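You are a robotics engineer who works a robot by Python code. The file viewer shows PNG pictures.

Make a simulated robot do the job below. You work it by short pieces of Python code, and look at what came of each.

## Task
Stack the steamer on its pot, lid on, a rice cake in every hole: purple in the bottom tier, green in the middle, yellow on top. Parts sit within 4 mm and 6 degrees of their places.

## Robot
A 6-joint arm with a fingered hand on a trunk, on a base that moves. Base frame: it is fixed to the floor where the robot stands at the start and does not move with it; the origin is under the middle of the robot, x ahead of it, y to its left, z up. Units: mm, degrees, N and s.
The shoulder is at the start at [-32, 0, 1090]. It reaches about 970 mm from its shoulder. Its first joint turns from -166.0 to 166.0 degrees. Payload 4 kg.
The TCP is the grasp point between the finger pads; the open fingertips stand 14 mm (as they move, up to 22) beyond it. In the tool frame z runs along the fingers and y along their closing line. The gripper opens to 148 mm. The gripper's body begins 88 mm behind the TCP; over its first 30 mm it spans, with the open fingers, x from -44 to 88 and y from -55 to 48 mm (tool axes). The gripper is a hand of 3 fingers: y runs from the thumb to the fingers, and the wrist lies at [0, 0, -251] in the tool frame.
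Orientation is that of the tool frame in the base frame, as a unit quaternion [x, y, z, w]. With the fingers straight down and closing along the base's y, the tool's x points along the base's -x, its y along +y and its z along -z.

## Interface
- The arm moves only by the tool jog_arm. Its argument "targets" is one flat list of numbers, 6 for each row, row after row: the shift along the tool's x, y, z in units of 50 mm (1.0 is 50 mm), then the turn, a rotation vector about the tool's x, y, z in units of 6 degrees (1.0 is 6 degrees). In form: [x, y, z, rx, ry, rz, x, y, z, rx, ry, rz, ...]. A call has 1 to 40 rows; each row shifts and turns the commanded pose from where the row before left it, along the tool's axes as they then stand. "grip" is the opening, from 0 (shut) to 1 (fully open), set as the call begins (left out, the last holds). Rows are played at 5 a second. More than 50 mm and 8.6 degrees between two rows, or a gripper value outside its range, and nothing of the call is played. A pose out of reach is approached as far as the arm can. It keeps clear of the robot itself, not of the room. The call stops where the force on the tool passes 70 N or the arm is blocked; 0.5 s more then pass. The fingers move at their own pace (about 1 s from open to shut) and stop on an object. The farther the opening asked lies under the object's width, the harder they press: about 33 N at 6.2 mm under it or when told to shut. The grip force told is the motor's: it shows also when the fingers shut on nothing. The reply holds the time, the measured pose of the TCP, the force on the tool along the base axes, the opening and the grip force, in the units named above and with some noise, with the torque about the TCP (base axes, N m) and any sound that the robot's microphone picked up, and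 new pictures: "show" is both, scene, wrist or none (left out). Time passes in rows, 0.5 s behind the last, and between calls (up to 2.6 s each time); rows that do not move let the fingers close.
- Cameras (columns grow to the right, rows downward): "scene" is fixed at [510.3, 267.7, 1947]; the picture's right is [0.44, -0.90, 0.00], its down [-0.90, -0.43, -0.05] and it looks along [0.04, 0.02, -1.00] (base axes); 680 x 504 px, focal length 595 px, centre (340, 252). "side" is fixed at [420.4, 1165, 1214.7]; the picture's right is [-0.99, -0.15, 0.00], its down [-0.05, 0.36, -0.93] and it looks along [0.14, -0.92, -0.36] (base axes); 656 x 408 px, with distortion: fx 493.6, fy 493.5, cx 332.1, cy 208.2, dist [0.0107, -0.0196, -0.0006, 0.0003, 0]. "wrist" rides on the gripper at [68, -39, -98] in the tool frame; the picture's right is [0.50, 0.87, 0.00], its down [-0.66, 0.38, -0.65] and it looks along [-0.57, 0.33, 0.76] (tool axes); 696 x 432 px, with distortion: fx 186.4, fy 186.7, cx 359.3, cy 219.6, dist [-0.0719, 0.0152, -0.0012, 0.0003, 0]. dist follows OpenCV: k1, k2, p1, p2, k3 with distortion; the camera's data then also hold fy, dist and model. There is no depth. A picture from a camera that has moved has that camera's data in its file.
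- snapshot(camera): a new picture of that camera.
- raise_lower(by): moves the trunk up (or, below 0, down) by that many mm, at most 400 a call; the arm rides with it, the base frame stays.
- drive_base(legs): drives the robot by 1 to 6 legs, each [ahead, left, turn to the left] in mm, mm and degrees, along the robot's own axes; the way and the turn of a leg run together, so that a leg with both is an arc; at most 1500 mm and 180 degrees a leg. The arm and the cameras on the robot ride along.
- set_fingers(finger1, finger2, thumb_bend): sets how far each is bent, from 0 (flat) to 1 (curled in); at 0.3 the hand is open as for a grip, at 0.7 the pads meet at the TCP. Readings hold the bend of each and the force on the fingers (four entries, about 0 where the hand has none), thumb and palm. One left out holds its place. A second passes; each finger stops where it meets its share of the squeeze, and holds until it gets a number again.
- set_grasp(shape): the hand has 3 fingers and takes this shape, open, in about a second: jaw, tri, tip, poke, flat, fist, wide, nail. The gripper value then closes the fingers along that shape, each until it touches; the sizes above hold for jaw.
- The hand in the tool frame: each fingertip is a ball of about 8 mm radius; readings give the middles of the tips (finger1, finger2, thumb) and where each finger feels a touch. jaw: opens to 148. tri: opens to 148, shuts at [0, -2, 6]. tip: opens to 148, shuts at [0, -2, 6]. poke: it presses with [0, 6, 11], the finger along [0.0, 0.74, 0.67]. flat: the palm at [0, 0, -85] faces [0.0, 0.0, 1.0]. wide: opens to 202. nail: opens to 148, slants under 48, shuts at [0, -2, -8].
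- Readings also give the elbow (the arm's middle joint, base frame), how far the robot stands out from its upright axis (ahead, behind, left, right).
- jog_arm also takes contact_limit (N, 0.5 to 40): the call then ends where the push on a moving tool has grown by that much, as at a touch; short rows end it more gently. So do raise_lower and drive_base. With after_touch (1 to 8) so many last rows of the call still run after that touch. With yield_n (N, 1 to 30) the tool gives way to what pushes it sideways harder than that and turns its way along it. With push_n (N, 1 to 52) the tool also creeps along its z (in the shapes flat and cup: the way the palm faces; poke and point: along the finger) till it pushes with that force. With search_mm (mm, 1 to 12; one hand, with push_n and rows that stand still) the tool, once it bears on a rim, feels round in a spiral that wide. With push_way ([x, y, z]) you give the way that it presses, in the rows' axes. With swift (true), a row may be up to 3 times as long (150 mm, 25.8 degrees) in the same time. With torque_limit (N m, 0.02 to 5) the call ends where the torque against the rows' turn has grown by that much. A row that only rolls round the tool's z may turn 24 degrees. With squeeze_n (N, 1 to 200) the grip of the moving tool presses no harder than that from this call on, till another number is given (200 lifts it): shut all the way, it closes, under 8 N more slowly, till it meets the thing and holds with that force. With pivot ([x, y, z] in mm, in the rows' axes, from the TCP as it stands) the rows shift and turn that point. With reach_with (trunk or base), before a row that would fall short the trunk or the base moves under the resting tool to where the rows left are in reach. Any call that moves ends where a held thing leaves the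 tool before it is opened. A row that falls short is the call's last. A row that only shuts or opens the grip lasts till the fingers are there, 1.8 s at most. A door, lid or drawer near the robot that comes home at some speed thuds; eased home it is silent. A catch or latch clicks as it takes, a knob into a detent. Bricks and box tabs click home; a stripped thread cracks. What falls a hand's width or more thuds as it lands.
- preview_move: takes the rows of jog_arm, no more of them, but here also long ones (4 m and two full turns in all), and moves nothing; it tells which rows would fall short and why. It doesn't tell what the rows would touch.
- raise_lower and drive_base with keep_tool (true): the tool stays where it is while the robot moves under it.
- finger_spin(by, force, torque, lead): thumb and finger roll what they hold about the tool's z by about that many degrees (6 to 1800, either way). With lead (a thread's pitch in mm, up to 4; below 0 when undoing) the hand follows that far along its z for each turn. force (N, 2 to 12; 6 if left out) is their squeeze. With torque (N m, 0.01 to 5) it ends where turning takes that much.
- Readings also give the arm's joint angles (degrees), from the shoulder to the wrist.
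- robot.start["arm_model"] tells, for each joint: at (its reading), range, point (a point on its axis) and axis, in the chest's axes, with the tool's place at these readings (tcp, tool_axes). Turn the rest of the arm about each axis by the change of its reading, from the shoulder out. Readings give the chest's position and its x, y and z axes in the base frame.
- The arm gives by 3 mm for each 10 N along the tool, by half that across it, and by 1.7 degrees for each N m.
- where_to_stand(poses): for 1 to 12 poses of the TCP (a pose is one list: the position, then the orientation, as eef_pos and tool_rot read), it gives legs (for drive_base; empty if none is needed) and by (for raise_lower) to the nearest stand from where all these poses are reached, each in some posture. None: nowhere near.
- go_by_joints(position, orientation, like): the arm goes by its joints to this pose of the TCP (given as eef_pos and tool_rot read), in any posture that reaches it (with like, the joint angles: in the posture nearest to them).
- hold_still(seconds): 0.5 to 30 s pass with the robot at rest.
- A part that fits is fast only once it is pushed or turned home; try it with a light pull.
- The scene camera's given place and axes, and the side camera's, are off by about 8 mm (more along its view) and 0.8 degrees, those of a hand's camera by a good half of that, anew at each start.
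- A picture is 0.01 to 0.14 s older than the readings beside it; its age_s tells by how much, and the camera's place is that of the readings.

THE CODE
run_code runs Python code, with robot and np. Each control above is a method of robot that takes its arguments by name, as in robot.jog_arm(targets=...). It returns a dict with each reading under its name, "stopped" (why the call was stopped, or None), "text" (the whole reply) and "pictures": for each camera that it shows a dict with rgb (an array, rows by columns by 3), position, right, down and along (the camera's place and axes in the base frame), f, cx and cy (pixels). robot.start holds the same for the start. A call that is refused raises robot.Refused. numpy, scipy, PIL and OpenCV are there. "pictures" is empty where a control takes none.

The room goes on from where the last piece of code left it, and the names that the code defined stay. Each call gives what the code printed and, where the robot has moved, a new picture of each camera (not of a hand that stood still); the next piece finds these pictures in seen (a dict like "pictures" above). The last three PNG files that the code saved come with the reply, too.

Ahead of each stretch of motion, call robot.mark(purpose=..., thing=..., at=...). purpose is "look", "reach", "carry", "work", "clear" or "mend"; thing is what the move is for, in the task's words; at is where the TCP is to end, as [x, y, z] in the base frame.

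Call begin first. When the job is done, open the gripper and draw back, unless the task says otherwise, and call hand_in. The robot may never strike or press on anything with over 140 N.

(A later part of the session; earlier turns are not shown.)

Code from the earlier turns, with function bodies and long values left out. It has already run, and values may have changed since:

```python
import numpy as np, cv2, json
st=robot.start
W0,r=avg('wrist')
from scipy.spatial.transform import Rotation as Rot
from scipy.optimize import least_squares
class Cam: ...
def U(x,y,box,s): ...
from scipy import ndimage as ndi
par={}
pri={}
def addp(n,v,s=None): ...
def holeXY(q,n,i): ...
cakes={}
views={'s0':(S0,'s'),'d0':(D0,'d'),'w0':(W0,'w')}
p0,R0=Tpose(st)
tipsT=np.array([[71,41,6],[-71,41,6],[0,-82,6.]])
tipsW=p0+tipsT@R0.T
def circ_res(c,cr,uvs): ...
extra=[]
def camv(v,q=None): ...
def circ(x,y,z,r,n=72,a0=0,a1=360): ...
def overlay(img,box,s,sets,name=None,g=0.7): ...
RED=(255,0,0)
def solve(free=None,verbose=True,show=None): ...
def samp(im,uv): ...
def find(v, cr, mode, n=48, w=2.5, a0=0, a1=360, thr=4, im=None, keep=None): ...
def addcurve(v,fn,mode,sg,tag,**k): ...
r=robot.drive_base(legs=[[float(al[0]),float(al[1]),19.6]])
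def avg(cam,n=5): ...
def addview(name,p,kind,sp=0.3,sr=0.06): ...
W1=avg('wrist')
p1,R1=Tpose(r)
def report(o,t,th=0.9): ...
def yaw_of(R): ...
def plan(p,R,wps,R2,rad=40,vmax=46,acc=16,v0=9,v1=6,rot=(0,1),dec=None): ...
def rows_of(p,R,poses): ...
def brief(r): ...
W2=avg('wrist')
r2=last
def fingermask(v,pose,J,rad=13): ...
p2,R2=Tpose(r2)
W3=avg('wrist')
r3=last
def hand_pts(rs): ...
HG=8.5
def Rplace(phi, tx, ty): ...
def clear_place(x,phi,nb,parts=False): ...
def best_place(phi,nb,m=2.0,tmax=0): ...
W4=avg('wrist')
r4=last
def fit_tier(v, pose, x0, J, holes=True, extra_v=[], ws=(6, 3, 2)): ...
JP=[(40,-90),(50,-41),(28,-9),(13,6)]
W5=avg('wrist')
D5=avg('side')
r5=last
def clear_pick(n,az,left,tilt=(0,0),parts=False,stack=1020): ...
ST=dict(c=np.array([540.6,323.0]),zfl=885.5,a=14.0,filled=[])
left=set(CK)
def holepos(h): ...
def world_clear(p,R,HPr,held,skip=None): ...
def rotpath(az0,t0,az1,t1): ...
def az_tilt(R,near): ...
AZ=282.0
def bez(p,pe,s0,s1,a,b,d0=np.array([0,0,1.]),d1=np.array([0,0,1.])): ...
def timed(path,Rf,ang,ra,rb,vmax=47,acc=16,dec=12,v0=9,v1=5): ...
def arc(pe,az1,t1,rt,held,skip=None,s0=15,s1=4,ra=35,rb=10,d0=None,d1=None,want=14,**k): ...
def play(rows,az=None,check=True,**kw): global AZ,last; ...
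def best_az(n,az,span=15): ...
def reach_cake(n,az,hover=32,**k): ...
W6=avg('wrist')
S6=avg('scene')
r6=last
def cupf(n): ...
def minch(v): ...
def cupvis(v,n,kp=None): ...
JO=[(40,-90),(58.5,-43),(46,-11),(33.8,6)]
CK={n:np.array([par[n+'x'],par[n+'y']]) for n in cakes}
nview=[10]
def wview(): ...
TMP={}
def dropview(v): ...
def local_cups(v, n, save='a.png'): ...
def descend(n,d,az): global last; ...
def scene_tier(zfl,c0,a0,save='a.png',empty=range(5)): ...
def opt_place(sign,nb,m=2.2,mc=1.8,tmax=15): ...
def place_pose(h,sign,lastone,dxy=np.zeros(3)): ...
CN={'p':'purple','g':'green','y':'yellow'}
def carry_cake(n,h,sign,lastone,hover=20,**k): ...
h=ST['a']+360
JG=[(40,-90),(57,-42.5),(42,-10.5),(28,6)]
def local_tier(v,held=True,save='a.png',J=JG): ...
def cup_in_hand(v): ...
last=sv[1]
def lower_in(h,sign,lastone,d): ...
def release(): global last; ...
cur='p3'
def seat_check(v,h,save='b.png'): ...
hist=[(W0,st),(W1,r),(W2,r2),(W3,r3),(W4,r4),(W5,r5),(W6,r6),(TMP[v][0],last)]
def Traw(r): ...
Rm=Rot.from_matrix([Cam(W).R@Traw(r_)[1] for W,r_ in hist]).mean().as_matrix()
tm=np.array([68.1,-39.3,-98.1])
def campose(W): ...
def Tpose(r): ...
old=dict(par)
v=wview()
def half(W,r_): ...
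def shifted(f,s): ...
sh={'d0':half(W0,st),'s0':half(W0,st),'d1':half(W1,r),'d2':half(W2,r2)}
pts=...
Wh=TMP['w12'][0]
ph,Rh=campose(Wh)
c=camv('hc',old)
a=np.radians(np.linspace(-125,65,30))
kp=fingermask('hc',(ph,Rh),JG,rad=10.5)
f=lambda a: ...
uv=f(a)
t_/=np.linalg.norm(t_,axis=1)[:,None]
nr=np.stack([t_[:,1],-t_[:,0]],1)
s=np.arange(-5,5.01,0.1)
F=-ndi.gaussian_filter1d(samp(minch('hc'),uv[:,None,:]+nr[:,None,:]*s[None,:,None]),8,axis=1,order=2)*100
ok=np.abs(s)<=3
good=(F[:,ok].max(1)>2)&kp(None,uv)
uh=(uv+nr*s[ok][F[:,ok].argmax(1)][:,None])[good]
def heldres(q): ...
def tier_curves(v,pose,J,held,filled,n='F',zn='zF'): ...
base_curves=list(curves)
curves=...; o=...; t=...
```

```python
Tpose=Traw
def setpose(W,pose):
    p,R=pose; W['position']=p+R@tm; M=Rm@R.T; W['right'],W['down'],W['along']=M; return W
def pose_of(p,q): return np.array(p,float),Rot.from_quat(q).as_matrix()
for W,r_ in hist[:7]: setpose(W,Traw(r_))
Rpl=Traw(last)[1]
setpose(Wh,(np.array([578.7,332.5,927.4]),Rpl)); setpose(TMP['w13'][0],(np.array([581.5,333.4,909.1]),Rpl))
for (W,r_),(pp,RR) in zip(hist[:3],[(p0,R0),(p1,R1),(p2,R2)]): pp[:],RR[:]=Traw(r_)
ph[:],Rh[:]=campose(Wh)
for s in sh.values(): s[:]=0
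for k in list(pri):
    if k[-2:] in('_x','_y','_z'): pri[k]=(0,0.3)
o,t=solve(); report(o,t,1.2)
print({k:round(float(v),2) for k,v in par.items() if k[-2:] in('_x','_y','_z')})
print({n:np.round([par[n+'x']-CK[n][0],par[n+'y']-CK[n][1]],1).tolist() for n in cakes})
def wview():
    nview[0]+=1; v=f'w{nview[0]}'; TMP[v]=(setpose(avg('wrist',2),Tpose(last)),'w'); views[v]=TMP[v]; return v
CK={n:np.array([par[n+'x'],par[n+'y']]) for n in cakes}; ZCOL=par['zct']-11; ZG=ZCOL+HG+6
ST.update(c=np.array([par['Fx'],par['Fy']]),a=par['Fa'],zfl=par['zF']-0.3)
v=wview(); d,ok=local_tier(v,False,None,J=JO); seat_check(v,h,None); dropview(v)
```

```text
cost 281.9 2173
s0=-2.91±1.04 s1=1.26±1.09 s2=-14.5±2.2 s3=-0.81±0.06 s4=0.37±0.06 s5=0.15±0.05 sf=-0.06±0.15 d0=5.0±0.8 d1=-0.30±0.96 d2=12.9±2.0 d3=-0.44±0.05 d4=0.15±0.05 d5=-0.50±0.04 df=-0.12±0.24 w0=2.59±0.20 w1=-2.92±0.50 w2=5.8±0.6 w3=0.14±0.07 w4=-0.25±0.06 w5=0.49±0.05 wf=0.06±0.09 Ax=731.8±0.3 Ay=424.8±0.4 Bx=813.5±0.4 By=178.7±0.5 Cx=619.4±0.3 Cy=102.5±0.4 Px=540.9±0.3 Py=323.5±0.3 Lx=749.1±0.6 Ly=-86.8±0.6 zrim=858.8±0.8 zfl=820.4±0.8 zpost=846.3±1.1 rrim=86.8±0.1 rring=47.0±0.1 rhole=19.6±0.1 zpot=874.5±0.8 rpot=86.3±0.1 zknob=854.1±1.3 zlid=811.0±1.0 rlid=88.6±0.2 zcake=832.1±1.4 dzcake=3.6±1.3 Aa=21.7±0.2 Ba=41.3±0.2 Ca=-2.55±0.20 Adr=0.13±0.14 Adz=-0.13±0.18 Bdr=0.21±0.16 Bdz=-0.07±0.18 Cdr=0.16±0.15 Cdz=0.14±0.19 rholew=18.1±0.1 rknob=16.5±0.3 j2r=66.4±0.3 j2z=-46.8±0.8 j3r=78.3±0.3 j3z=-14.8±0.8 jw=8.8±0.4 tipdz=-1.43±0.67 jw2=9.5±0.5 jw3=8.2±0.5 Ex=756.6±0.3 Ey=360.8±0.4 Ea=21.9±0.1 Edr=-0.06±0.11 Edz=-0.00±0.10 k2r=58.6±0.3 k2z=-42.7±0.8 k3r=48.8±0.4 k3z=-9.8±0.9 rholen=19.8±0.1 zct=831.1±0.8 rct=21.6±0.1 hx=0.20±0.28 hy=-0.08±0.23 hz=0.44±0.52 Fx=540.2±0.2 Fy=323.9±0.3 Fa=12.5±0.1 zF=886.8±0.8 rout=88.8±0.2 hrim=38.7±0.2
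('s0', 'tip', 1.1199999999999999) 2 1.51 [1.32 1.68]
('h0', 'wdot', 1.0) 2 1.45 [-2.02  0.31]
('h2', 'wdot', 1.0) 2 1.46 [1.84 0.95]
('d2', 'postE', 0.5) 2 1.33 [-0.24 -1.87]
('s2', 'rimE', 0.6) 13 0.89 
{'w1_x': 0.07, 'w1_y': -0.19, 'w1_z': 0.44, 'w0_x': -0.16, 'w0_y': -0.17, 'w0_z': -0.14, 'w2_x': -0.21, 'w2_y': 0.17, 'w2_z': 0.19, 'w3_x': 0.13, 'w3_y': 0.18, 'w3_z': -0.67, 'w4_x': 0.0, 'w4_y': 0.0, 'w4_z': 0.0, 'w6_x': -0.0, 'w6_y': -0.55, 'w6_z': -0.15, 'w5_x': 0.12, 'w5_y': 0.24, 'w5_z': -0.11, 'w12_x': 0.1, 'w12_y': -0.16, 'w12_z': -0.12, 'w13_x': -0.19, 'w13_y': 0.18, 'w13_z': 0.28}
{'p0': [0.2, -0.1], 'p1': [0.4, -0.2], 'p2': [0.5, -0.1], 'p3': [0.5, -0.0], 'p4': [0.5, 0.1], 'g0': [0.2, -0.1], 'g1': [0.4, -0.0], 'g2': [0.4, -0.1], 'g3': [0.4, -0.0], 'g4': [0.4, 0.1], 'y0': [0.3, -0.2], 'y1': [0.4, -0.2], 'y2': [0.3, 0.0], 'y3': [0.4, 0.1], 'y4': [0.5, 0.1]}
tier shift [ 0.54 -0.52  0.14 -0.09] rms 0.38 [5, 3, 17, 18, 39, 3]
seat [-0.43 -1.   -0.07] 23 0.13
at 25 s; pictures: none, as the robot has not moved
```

```python
def descend(n,d,az):
    p,R=Tpose(last); t=np.r_[CK[n]+d[:2],ZG+np.clip(d[2],-1,1)*0.5]
    poses=plan(p,R,[np.r_[t[:2],p[2]-12],t],Rplace(az,0,0),rad=6,vmax=14,acc=10,dec=5,v0=8,v1=4)
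    play(rows_of(p,R,poses),az,check=False,grip=54/148); print('err',Tpose(last)[0]-t); return t
def brief(r):
    p,R=Traw(r); tips=np.array(r['fingertips'])
    print(f"  t={r['time_s']} pos={p} yaw={yaw_of(R):.1f} F={r['ft_force']} gap={r['finger_gap']} ff={[r['finger forces'][i] for i in(0,1,4)]} tips r={np.hypot(tips[:,0],tips[:,1]).round(1)} stop={r['stopped']}")
    known=('time_s','eef_pos','tool_rot','ft_force','torque','finger_gap','finger_force','shape','bend','finger forces','fingertips','joint angles','elbow','trunk travel','robot x','stands out','chest','touch','mean force','joints allow','stopped in')
    for l in r['text'].split('\n'):
        if not l.startswith(known): print('   >',l)
def pick(n,az,**k):
    global last,cur
    cur=n; az=reach_cake(n,az,**k); assert not last['stopped']
    v=wview(); d,ok=local_cups(v,n,'a.png'); dropview(v); assert ok,'cake not where expected'
    descend(n,d,az); assert not last['stopped'] and max(last['finger forces'])<0.8
    last=robot.jog_arm(targets=[0.0]*6,grip=0.0,squeeze_n=8); brief(last)
    assert 38<last['finger_gap']<44,'grip'
def put(n,h,sign,lastone=False,**k):
    carry_cake(n,h,sign,lastone,**k); assert not last['stopped']
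    v=wview(); d,ok=local_tier(v,save='b.png'); e,ne=cup_in_hand(v); dropview(v); assert ok,'tier not where expected'
    assert np.abs(e).max()<2,'cup shifted in hand'
    lower_in(h,sign,lastone,np.r_[d[:2]*0.7,d[2]*0.5]); assert not last['stopped'],'touched'
    finish(h)
def finish(h):
    release(); ST['filled'].append(h%360)
    v=wview(); s=seat_check(v,h,'c.png'); dropview(v); assert s is not None and np.abs(s).max()<3.2,'seat'
pick('p4',280)
put('p4',ST['a']+288,-1)
```

```text
p4 az 279.0 clear [  7.47 293.77 200.77 100.28]
arc a=100 b=45 L=359 rows=12 slack=0.7 c0=0.8 c1=18.3 turn=-60 top=965
  t=28.1 pos=[401.  562.  866.7] yaw=8.9 F=[0.0, -0.4, -0.3] gap=50.2 ff=[0.0, 0.1, 0.0] tips r=[33.3 32.3 32.2] stop=None
common [-0.61 -0.27 -1.37] rms 0.22 2 own [-0.58 -0.33] n 14 rms 0.18
  t=29.3 pos=[405.3 565.5 834. ] yaw=9.1 F=[0.3, -0.3, -0.3] gap=55.0 ff=[0.0, 0.1, 0.0] tips r=[35.5 34.8 35.7] stop=None
err [ 2.36  2.62 -0.14]
  t=30.4 pos=[405.2 565.5 834.3] yaw=9.1 F=[0.0, 0.2, -0.2] gap=40.9 ff=[4.1, 3.9, 4.2] tips r=[27.6 27.7 29.4] stop=None
arc a=135 b=70 L=417 rows=12 slack=0.7 c0=8.7 c1=7.2 turn=-12 top=975
  t=33.3 pos=[558.6 288.  930. ] yaw=-2.4 F=[0.2, 0.5, 0.4] gap=41.6 ff=[7.1, 5.9, 7.0] tips r=[28.  26.2 27.7] stop=None
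[3.9, 6.4, 0.0, 131.0, -23.7, 35.1, -51.3]
tier shift [-0.65  0.63  1.06  0.1 ] rms 0.35 [18, 18, 11, 57]
cup in hand [ 0.58 -0.57 -0.46] n 15 rms 0.16
  t=34.8 pos=[563.4 288.7 911. ] yaw=-2.8 F=[0.0, 0.2, -0.4] gap=41.9 ff=[7.1, 6.4, 7.0] tips r=[26.1 26.7 27.7] stop=None
err [ 2.68 -0.17  1.  ]
  t=35.9 pos=[563.5 288.5 911.3] yaw=-3.0 F=[-0.2, 1.1, 0.0] gap=49.5 ff=[0.0, 0.0, 0.1] tips r=[32.5 33.1 32.9] stop=None
seat [ 1.38 -0.22  1.36] 23 0.11
at 36 s; pictures: scene, wrist, side, a.png, b.png, c.png
```

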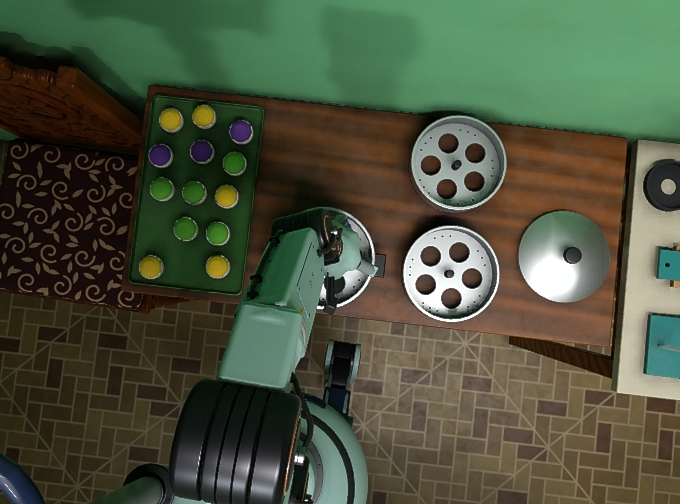

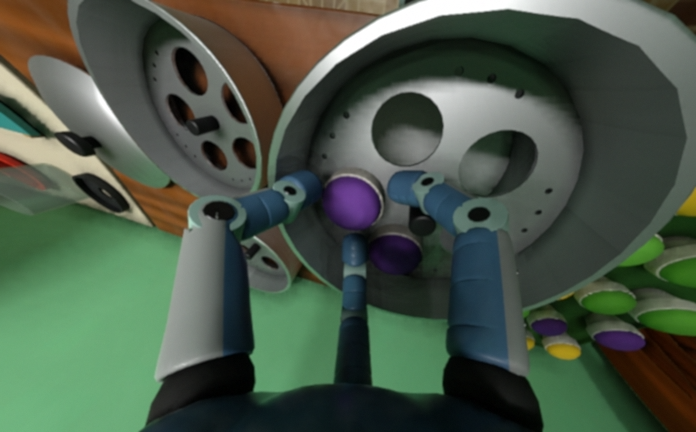

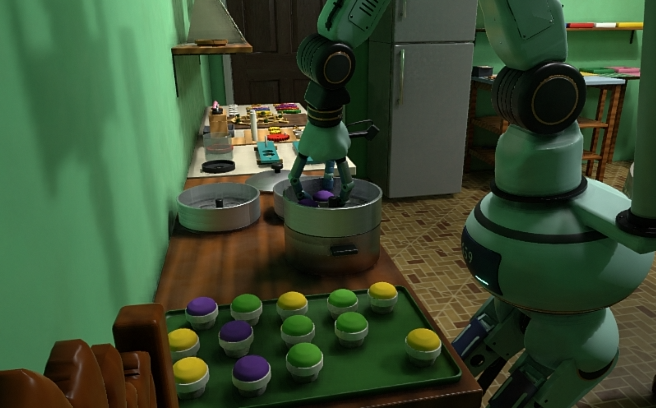

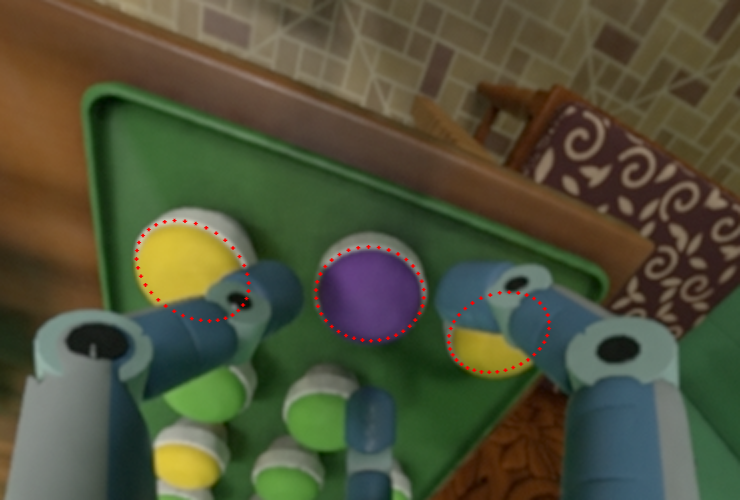

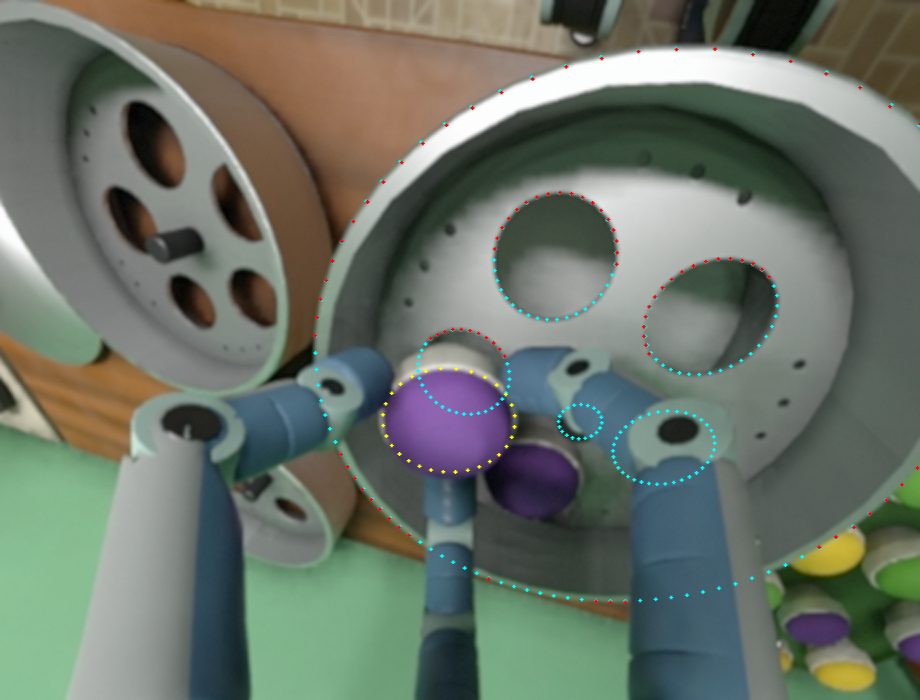

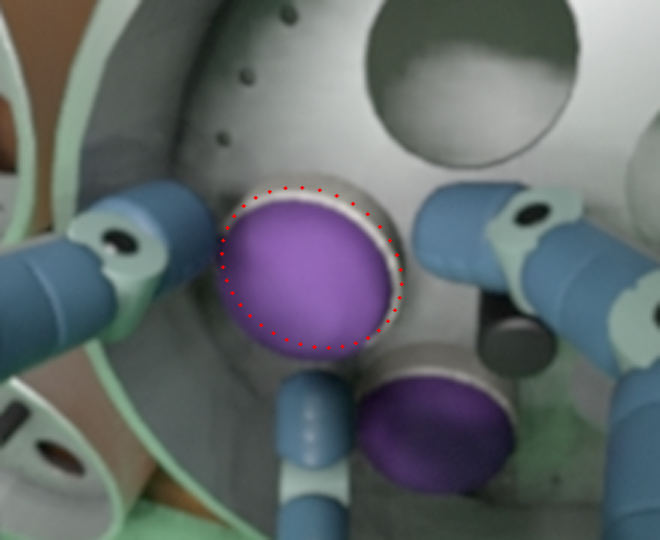

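```python
C=list(Traw(last))
def anchor(w=0.6):
    p,R=Traw(last); C[0]=C[0]+w*(p-C[0]); C[1]=C[1]@Rot.from_rotvec(w*Rot.from_matrix(C[1].T@R).as_rotvec()).as_matrix()
def play(rows,az=None,check=True,**kw):
    global last,AZ
    if check:
        t=robot.preview_move(targets=rows)['text']
        assert t.startswith('every row is in reach'),t
    last=robot.jog_arm(targets=rows,**kw); AZ=az_tilt(Tpose(last)[1],AZ if az is None else az)[0]; brief(last)
    for rw in np.reshape(rows,(-1,6)):
        C[0]=C[0]+C[1]@rw[:3]*50; C[1]=C[1]@Rot.from_rotvec(np.radians(rw[3:]*6)).as_matrix()
    if last['stopped']: C[:]=list(Traw(last))
    else: print('     off',Traw(last)[0]-C[0],np.degrees(Rot.from_matrix(Traw(last)[1]@C[1].T).as_rotvec()))
    return last
def arc(pe,az1,t1,rt,held,skip=None,s0=15,s1=4,ra=35,rb=10,d0=None,d1=None,want=14,**k):
    p,R=C; az0,t0=az_tilt(R,AZ); Rf=rotpath(az0,t0,az1,t1); HPr=hand_pts([rt]); up_=np.array([0,0,1.])
    ang=np.hypot(az1-az0,np.linalg.norm(np.array(t1)-t0))*1.02
    c0=world_clear(p,R,HPr,held,skip); c1=world_clear(pe,Rf(1),HPr,held,skip); cand=[]
    for a in (25,45,70,100,135,175,220,270):
        for b in (25,45,70,100,135,175,220,270):
            path=bez(p,pe,s0,s1,a,b,up_ if d0 is None else d0,up_ if d1 is None else d1); cand.append((np.linalg.norm(np.diff(path,axis=0),axis=1).sum(),a,b,path))
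    bst=None
    for L,a,b,path in sorted(cand,key=lambda c:c[0]):
        poses,at,L=timed(path,Rf,ang,ra,rb,**k); worst=1e9
        for x in np.r_[np.arange(4,L,7.)]:
            need=min(want,c0-0.7+0.16*x,c1-0.7+0.16*(L-x)); worst=min(worst,world_clear(*at(x),HPr,held,skip)-need)
            if worst<-6: break
        if bst is None or worst>bst[0]: bst=(worst,a,b,poses,L)
        if worst>=0: break
    worst,a,b,poses,L=bst; print(f' arc a={a} b={b} L={L:.0f} rows={len(poses)} slack={worst:.1f} c0={c0:.1f} c1={c1:.1f} turn={az1-az0:.0f} top={max(q[0][2] for q in poses):.0f}')
    assert worst>-1.5
    return rows_of(p,R,poses)
def descend(n,d,az):
    p,R=C; t=np.r_[CK[n]+d[:2]*0.7,ZG+np.clip(d[2],-1,1)*0.4]
    poses=plan(p,R,[np.r_[t[:2],p[2]-12],t],Rplace(az,0,0),rad=6,vmax=14,acc=10,dec=5,v0=8,v1=4)
    play(rows_of(p,R,poses),az,check=False,grip=54/148); anchor(); return t
def lower_in(h,sign,lastone,d):
    pe,az,t,R2=place_pose(h,sign,lastone,d); p,R=C
    poses=plan(p,R,[np.r_[pe[:2],p[2]-6],pe],R2,rad=3,vmax=5,acc=10,dec=5,v0=8,v1=5,rot=(0,0.4))
    play(rows_of(p,R,poses),az,check=False,contact_limit=2.5); anchor()
def reach_cake(n,az,hover=32,**k):
    az=best_az(n,az); print(n,'az',az,'clear',clear_pick(n,az,left,parts=True))
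    rows=arc(np.r_[CK[n],ZG+hover],az,(0,0),32.5,False,**k)
    robot.mark(purpose='reach',thing=CN[n[0]]+' rice cake',at=[*map(float,CK[n]),float(ZG)])
    play(rows,az); return az
pick('p0',243)
put('p0',ST['a']+216,-1)
```

```text
p0 az 242.0 clear [ 14.66  15.56 170.37 117.25]
 arc a=100 b=25 L=379 rows=11 slack=-0.3 c0=1.6 c1=16.2 turn=-24 top=963
  t=38.5 pos=[689.8 580.2 864.5] yaw=-27.8 F=[0.5, -0.3, 0.7] gap=50.1 ff=[0.0, 0.0, 0.0] tips r=[32.5 33.1 33.1] stop=None
     off [-2.33 -0.11 -2.14] [-0.28 -0.17  0.23]
common [-0.13 -0.09  0.  ] rms 0.36 5 own [-0.13 -0.34] n 13 rms 0.17
  t=39.8 pos=[690.5 579.2 832.5] yaw=-27.8 F=[-0.5, 0.3, 0.0] gap=54.1 ff=[0.0, 0.0, 0.1] tips r=[34.7 34.7 34.3] stop=None
     off [-1.54 -0.96 -2.14] [-0.17 -0.19  0.23]
  t=40.9 pos=[690.5 579.3 832.2] yaw=-27.8 F=[-0.4, 0.6, 0.3] gap=40.7 ff=[6.0, 6.3, 5.7] tips r=[27.  28.2 27.9] stop=None
 arc a=45 b=135 L=432 rows=13 slack=1.1 c0=16.1 c1=7.2 turn=-47 top=985
  t=44.0 pos=[512.5 294.5 930.3] yaw=-74.7 F=[-0.1, -0.2, 0.4] gap=41.1 ff=[6.2, 7.2, 6.6] tips r=[27.  26.9 26.2] stop=None
     off [-0.41  1.51  0.83] [ 0.06  0.2  -0.06]
[7.5, 8.3, 0.0, 127.8, -5.5, 47.9, 1.5]
tier shift [ 0.7   0.95 -0.3  -0.19] rms 0.41 [18, 18, 7, 42]
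cup in hand [-0.02  0.33 -2.73] n 18 rms 0.27
Traceback (most recent call last):
  File "code37", line 48, in <module>
    put('p0',ST['a']+216,-1)
    ~~~^^^^^^^^^^^^^^^^^^^^^
  File "code36", line 22, in put
    assert np.abs(e).max()<2,'cup shifted in hand'
           ^^^^^^^^^^^^^^^^^
AssertionError: cup shifted in hand
at 44 s; pictures: scene, wrist, side, a.png, b.png
```

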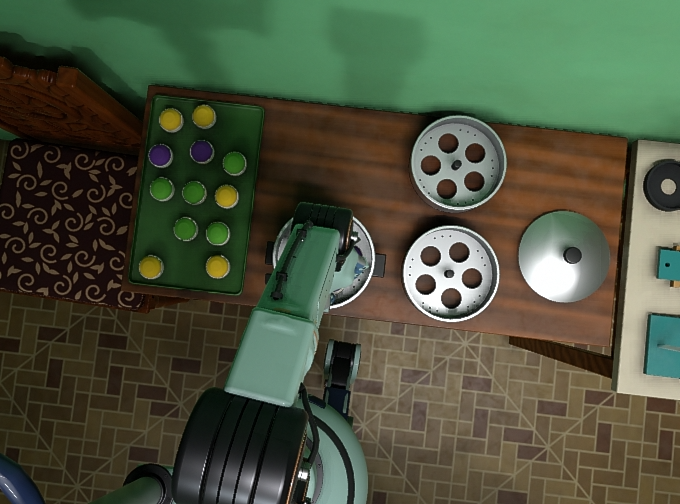

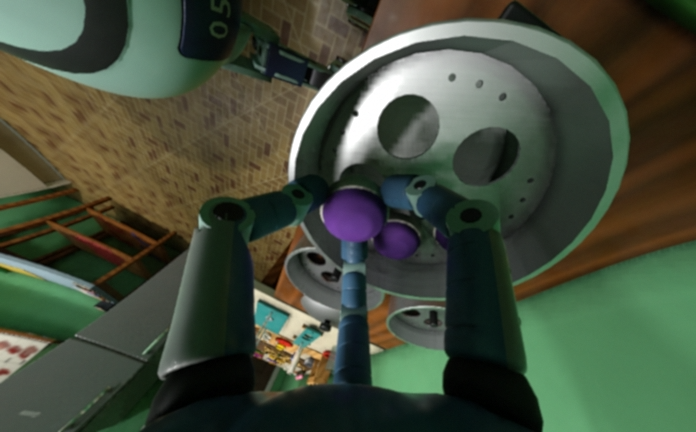

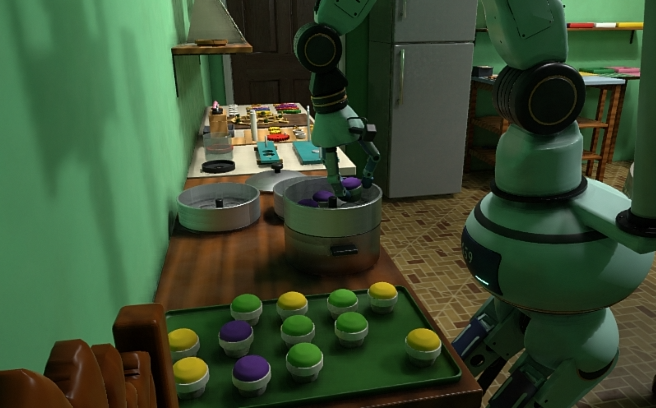

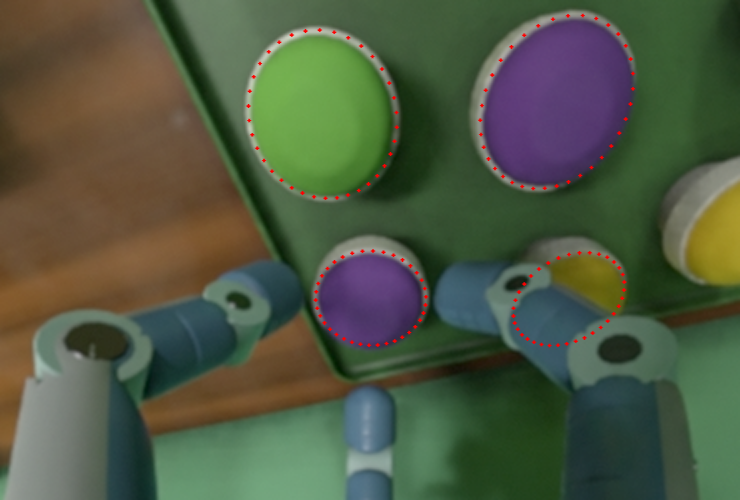

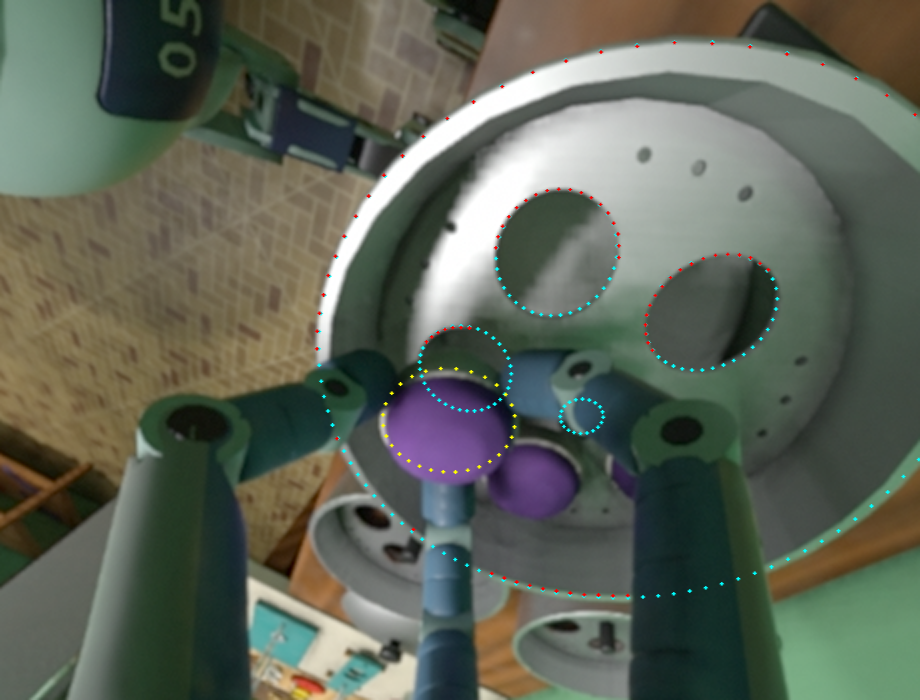

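```python
def anchor_hover(): C[0]=C[0]+np.array([0.4,0.4,0.9])*(Traw(last)[0]-C[0])
def pick(n,az,**k):
    global last,cur
    cur=n; az=reach_cake(n,az,**k); assert not last['stopped']; anchor_hover()
    v=wview(); d,ok=local_cups(v,n,'a.png'); dropview(v); assert ok,'cake not where expected'
    descend(n,d,az); assert not last['stopped'] and max(last['finger forces'])<0.8
    last=robot.jog_arm(targets=[0.0]*6,grip=0.0,squeeze_n=8); brief(last)
    assert 38<last['finger_gap']<44,'grip'
def put(n,h,sign,lastone=False,**k):
    carry_cake(n,h,sign,lastone,**k); assert not last['stopped']; anchor_hover()
    v=wview(); d,ok=local_tier(v,save='b.png'); e,ne=cup_in_hand(v); dropview(v); assert ok,'tier not where expected'
    assert np.abs(e).max()<2.5,'cup shifted in hand'
    lower_in(h,sign,lastone,np.r_[d[:2]*0.7,d[2]*0.5]); assert not last['stopped'],'touched'
    finish(h)
anchor_hover(); h=ST['a']+216
lower_in(h,-1,False,np.array([0.5,0.65,-0.2])); assert not last['stopped']
finish(h)
pick('p2',160)
put('p2',ST['a']+144,-1)
```

```text
t=45.3 pos=[513.2 293.3 909.1] yaw=-74.6 F=[0.4, -1.0, -0.1] gap=41.1 ff=[6.6, 7.1, 6.2] tips r=[27.1 27.4 26.2] stop=None
     off [-0.21 -0.34 -0.17] [0.08 0.21 0.1 ]
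  t=46.3 pos=[513.3 293.4 909.3] yaw=-74.5 F=[-0.6, 0.7, -0.1] gap=48.1 ff=[0.3, 0.0, 0.0] tips r=[30.8 32.2 31.8] stop=None
seat [1.17 0.51 0.92] 17 0.17
p2 az 161.0 clear [ 10.53  80.18  17.54 200.89]
 arc a=100 b=25 L=465 rows=13 slack=0.3 c0=2.0 c1=17.5 turn=-34 top=961
  t=49.3 pos=[582.9 697.9 867.1] yaw=-109.0 F=[0.0, 0.4, -0.6] gap=49.9 ff=[0.0, 0.1, 0.0] tips r=[32.  32.2 33.2] stop=None
     off [ 0.43 -1.61  0.46] [-0.12 -0.23  0.04]
common [ 1.16 -0.15  0.83] rms 0.56 2 own [ 1.16 -0.16] n 15 rms 0.56
  t=50.3 pos=[582.1 698.8 834.1] yaw=-108.7 F=[-0.1, 0.9, -0.9] gap=54.1 ff=[0.0, 0.0, 0.1] tips r=[35.4 34.3 34.5] stop=None
     off [-1.18 -0.61 -0.87] [-0.25 -0.04  0.29]
  t=51.4 pos=[582.  698.9 834.2] yaw=-108.7 F=[-0.5, -0.4, -0.3] gap=39.7 ff=[4.9, 5.1, 5.1] tips r=[27.9 27.3 28.1] stop=None
 arc a=70 b=100 L=451 rows=13 slack=1.8 c0=12.5 c1=7.2 turn=-38 top=974
  t=54.5 pos=[500.6 342.5 928.7] yaw=-146.7 F=[1.1, -0.1, -0.4] gap=41.8 ff=[7.1, 6.3, 7.1] tips r=[26.6 26.3 28.7] stop=None
     off [-1.74  2.2  -0.77] [ 0.31 -0.12 -0.04]
[10.8, 6.7, 0.0, 131.1, 17.3, 44.3, 52.6]
tier shift [-0.42  0.57  1.33 -0.21] rms 0.44 [13, 5, 60]
cup in hand [ 1.08  0.02 -0.98] n 16 rms 0.47
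  t=55.7 pos=[501.2 341.2 908.2] yaw=-146.7 F=[1.2, 0.4, -0.2] gap=41.8 ff=[6.9, 6.2, 7.7] tips r=[26.6 26.3 28.7] stop=None
     off [-0.85  0.51 -1.94] [ 0.31 -0.12 -0.04]
  t=57.0 pos=[501.1 341.2 908.5] yaw=-146.7 F=[-0.7, 0.4, 0.1] gap=49.4 ff=[0.0, 0.0, 0.0] tips r=[33.1 32.6 33.1] stop=None
seat [3.28 3.16 7.48] 20 0.61
Traceback (most recent call last):
  File "code38", line 20, in <module>
    put('p2',ST['a']+144,-1)
    ~~~^^^^^^^^^^^^^^^^^^^^^
  File "code38", line 15, in put
    finish(h)
    ~~~~~~^^^
  File "code36", line 27, in finish
    v=wview(); s=seat_check(v,h,'c.png'); dropview(v); assert s is not None and np.abs(s).max()<3.2,'seat'
                                                              ^^^^^^^^^^^^^^^^^^^^^^^^^^^^^^^^^^^^^
AssertionError: seat
at 57 s; pictures: scene, wrist, side, a.png, b.png, c.png
```

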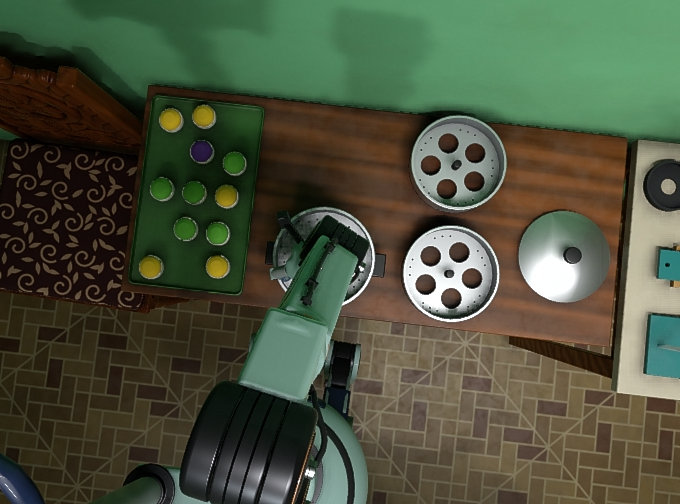

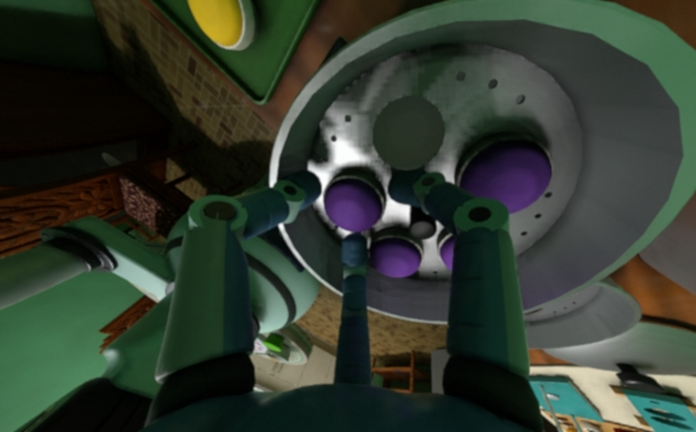

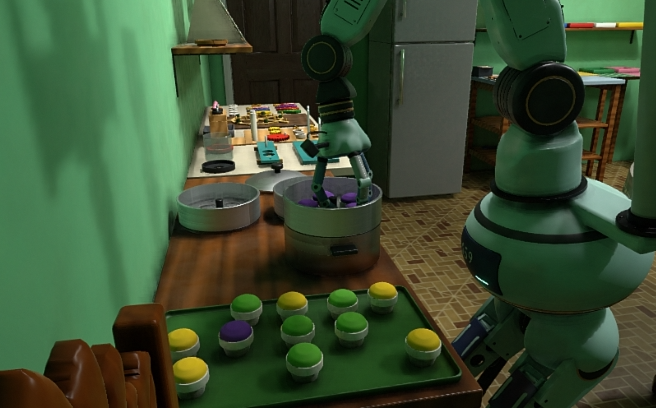

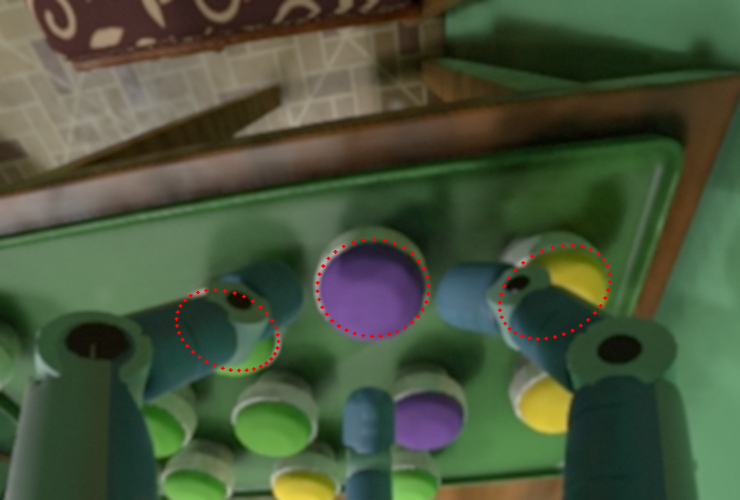

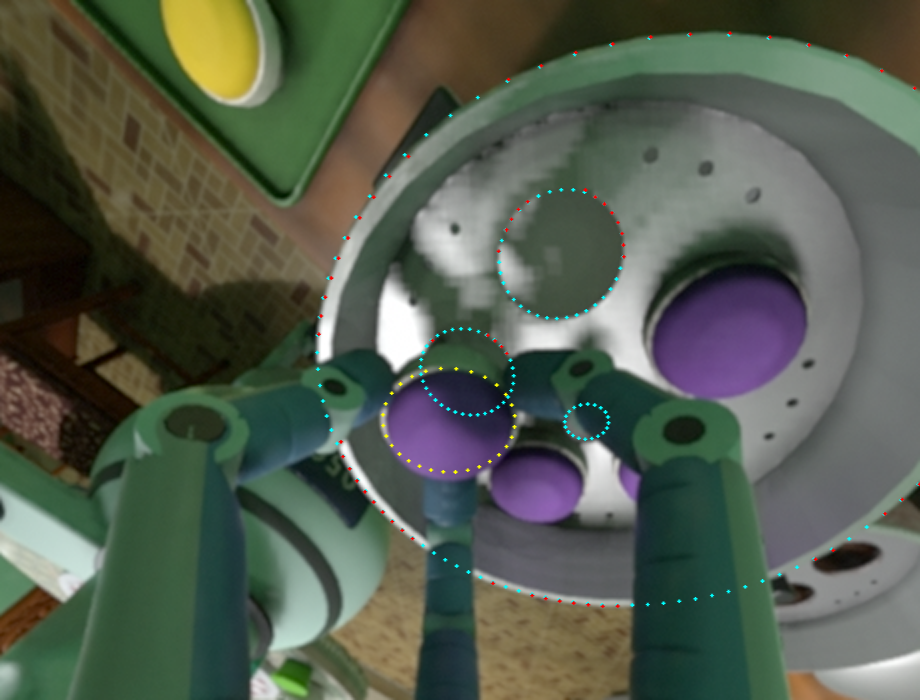

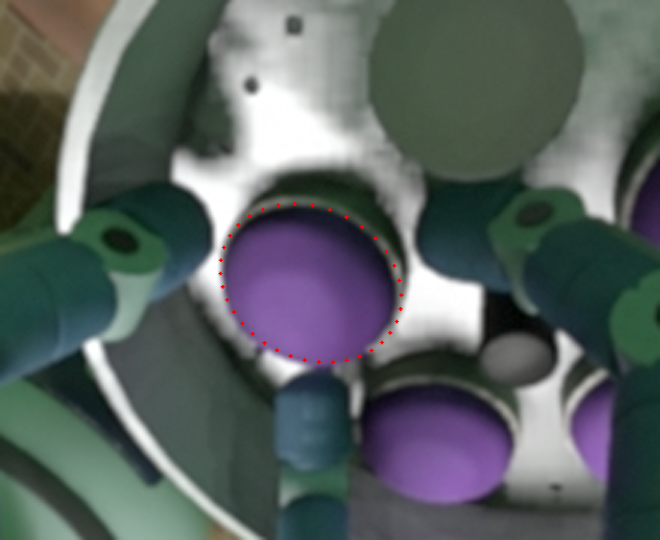

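```python
DOME=np.vstack([circ(0,0,z,r,32) for z,r in[(11,20.3),(14,20.6),(17,19.3),(20,16),(22.5,10)]])
def seat_check(v,h,save='c.png'):
    c=camv(v); x0=np.r_[holepos(h),ST['zfl']]; uv=c.proj(x0+DOME); ctr=uv.mean(0); b=(int(ctr[0])-45,int(ctr[1])-45,int(ctr[0])+45,int(ctr[1])+45)
    im=cv2.resize(views[v][0]['rgbf'][b[1]:b[3],b[0]:b[2]],None,fx=4,fy=4,interpolation=cv2.INTER_CUBIC).clip(0,255)
    hsv=cv2.cvtColor(im.astype(np.uint8),cv2.COLOR_RGB2HSV).astype(int); H,S_=hsv[...,0],hsv[...,1]
    m={'p':(H>120)&(H<150)&(S_>70),'y':(H>18)&(H<38)&(S_>140),'g':(H>40)&(H<62)&(S_>135)}[cur[0]]
    l,n=ndi.label(ndi.binary_opening(ndi.binary_fill_holes(m),iterations=4)); k=l[180,180]
    if save: overlay(views[v][0]['rgbf'],(250,110,470,290),3,[(c.proj(circ(x0[0],x0[1],x0[2]+11,21.6,36)),RED)],save)
    if k==0: print('seat: no cake seen'); return None
    ys,xs=np.nonzero(l==k); cen=U(xs.mean(),ys.mean(),b,4); M=cv2.moments(cv2.convexHull(uv.astype(np.float32))); pc=np.array([M['m10'],M['m01']])/M['m00']
    d=c.atz(cen,x0[2]+15)-c.atz(pc,x0[2]+15); print('  seat',d[:2],'area ratio',round(len(xs)/16/M['m00'],2)); return d
v=wview(); seat_check(v,ST['a']+144,None); dropview(v)
pick('p1',100)
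put('p1',ST['a']+72,+1,True)
```

```text
seat [-0.22 -0.23] area ratio 0.9
p1 az 99.0 clear [ 12.72  23.1   99.15 150.6 ]
 arc a=100 b=25 L=374 rows=11 slack=0.9 c0=1.3 c1=17.7 turn=-24 top=961
  t=59.6 pos=[625.1 630.5 865.9] yaw=-171.3 F=[0.9, -0.1, -0.4] gap=49.7 ff=[0.1, 0.0, 0.0] tips r=[33.1 32.6 33.1] stop=None
     off [ 0.81 -0.55 -0.74] [-0.02  0.23 -0.28]
common [ 0.8   0.07 -0.27] rms 0.8 3 own [0.54 0.17] n 14 rms 0.49
  t=60.8 pos=[624.6 630.9 834.2] yaw=-171.3 F=[-0.1, -0.4, 0.7] gap=53.0 ff=[0.0, 0.0, 0.1] tips r=[34.2 34.4 35.7] stop=None
     off [-0.16 -0.23 -0.33] [ 0.11  0.12 -0.28]
  t=61.9 pos=[624.5 630.8 834.1] yaw=-171.3 F=[0.5, 0.0, 0.0] gap=40.6 ff=[6.4, 6.6, 6.4] tips r=[28.1 27.5 25.9] stop=None
 arc a=45 b=100 L=361 rows=11 slack=0.6 c0=15.5 c1=10.6 turn=17 top=972
  t=64.5 pos=[546.6 364.9 934.5] yaw=-153.9 F=[0.2, 0.7, -0.2] gap=40.2 ff=[7.2, 7.2, 7.1] tips r=[27.7 28.  27.4] stop=None
     off [ 0.16 -0.58  0.98] [-0.07 -0.09 -0.03]
[9.1, 8.6, 0.0, 125.6, 18.9, 42.7, 60.2]
tier shift [-0.21 -0.41  0.69 -0.89] rms 0.25 [13, 39]
cup in hand [ 2.36  0.83 -2.56] n 16 rms 0.48
Traceback (most recent call last):
  File "code39", line 15, in <module>
    put('p1',ST['a']+72,+1,True)
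    ~~~^^^^^^^^^^^^^^^^^^^^^^^^^
  File "code38", line 13, in put
    assert np.abs(e).max()<2.5,'cup shifted in hand'
           ^^^^^^^^^^^^^^^^^^^
AssertionError: cup shifted in hand
at 65 s; pictures: scene, wrist, side, a.png, b.png
```

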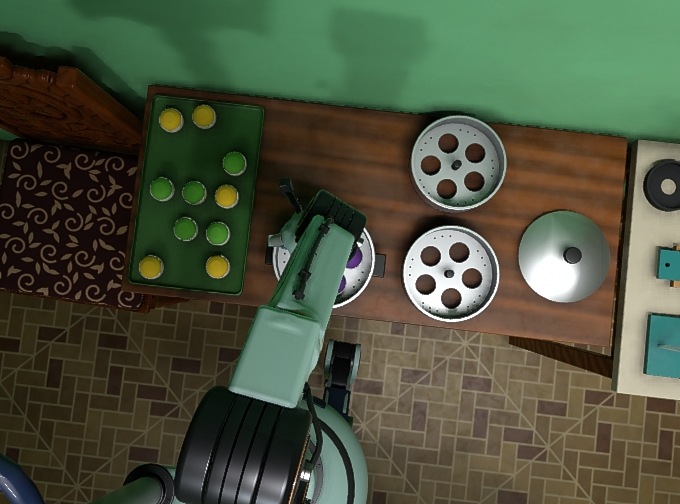

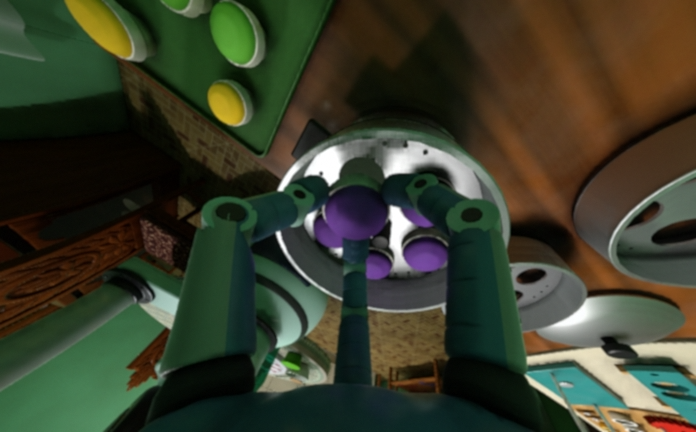

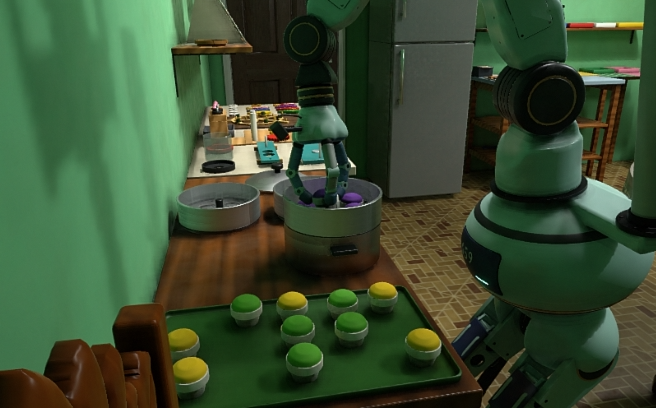

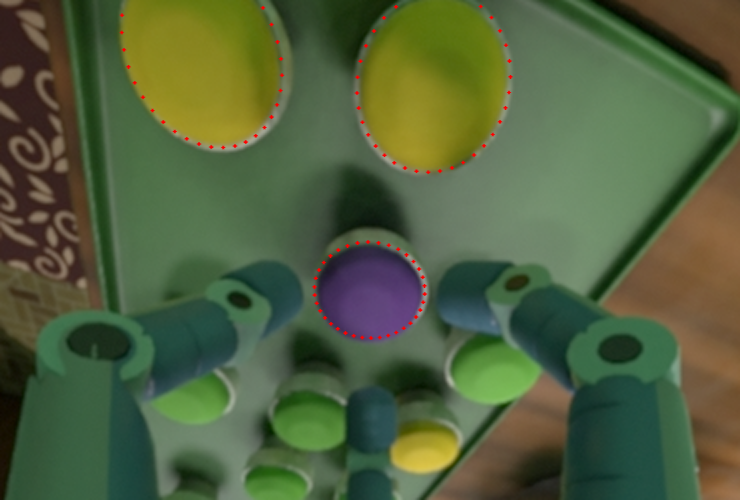

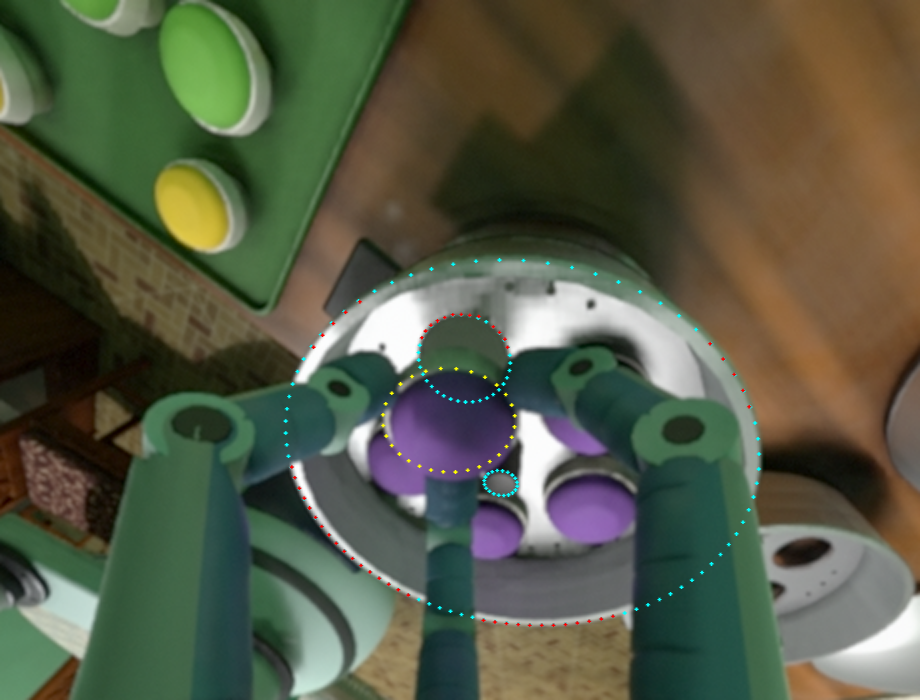

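```python
RT=np.array([0.5,0.866,0]); DN=np.array([-0.675,0.39,-0.626])
def comp(e): return -0.4*(Traw(last)[1]@(RT*np.clip(e@RT,-2.5,2.5)))*[1,1,0]
def put(n,h,sign,lastone=False,**k):
    carry_cake(n,h,sign,lastone,**k); assert not last['stopped']; anchor_hover()
    v=wview(); d,ok=local_tier(v,save='b.png'); e,ne=cup_in_hand(v); dropview(v); assert ok,'tier not where expected'
    assert abs(e@RT)<2.6 and abs(e@DN)<2.6,'cup shifted in hand'
    lower_in(h,sign,lastone,np.r_[d[:2]*0.7,d[2]*0.5]+comp(e)); assert not last['stopped'],'touched'
    finish(h)
h=ST['a']+72
lower_in(h,+1,True,np.array([-0.15,-0.3,0.35])+comp(np.array([2.36,0.83,-2.56]))); assert not last['stopped']
finish(h)
```

```text
t=66.0 pos=[546.9 366.4 915.2] yaw=-154.0 F=[-0.3, -0.2, -0.6] gap=40.2 ff=[7.2, 7.1, 7.1] tips r=[27.7 28.  27.4] stop=None
     off [1.23 0.81 1.33] [-0.04 -0.2  -0.04]
  t=67.0 pos=[547.1 366.4 915.2] yaw=-154.0 F=[-0.5, -1.4, -0.4] gap=49.2 ff=[0.0, 0.0, 0.1] tips r=[32.2 31.4 32.6] stop=None
  seat [-0.97 -1.58] area ratio 0.9
at 67 s; pictures: scene, wrist, side, c.png
```

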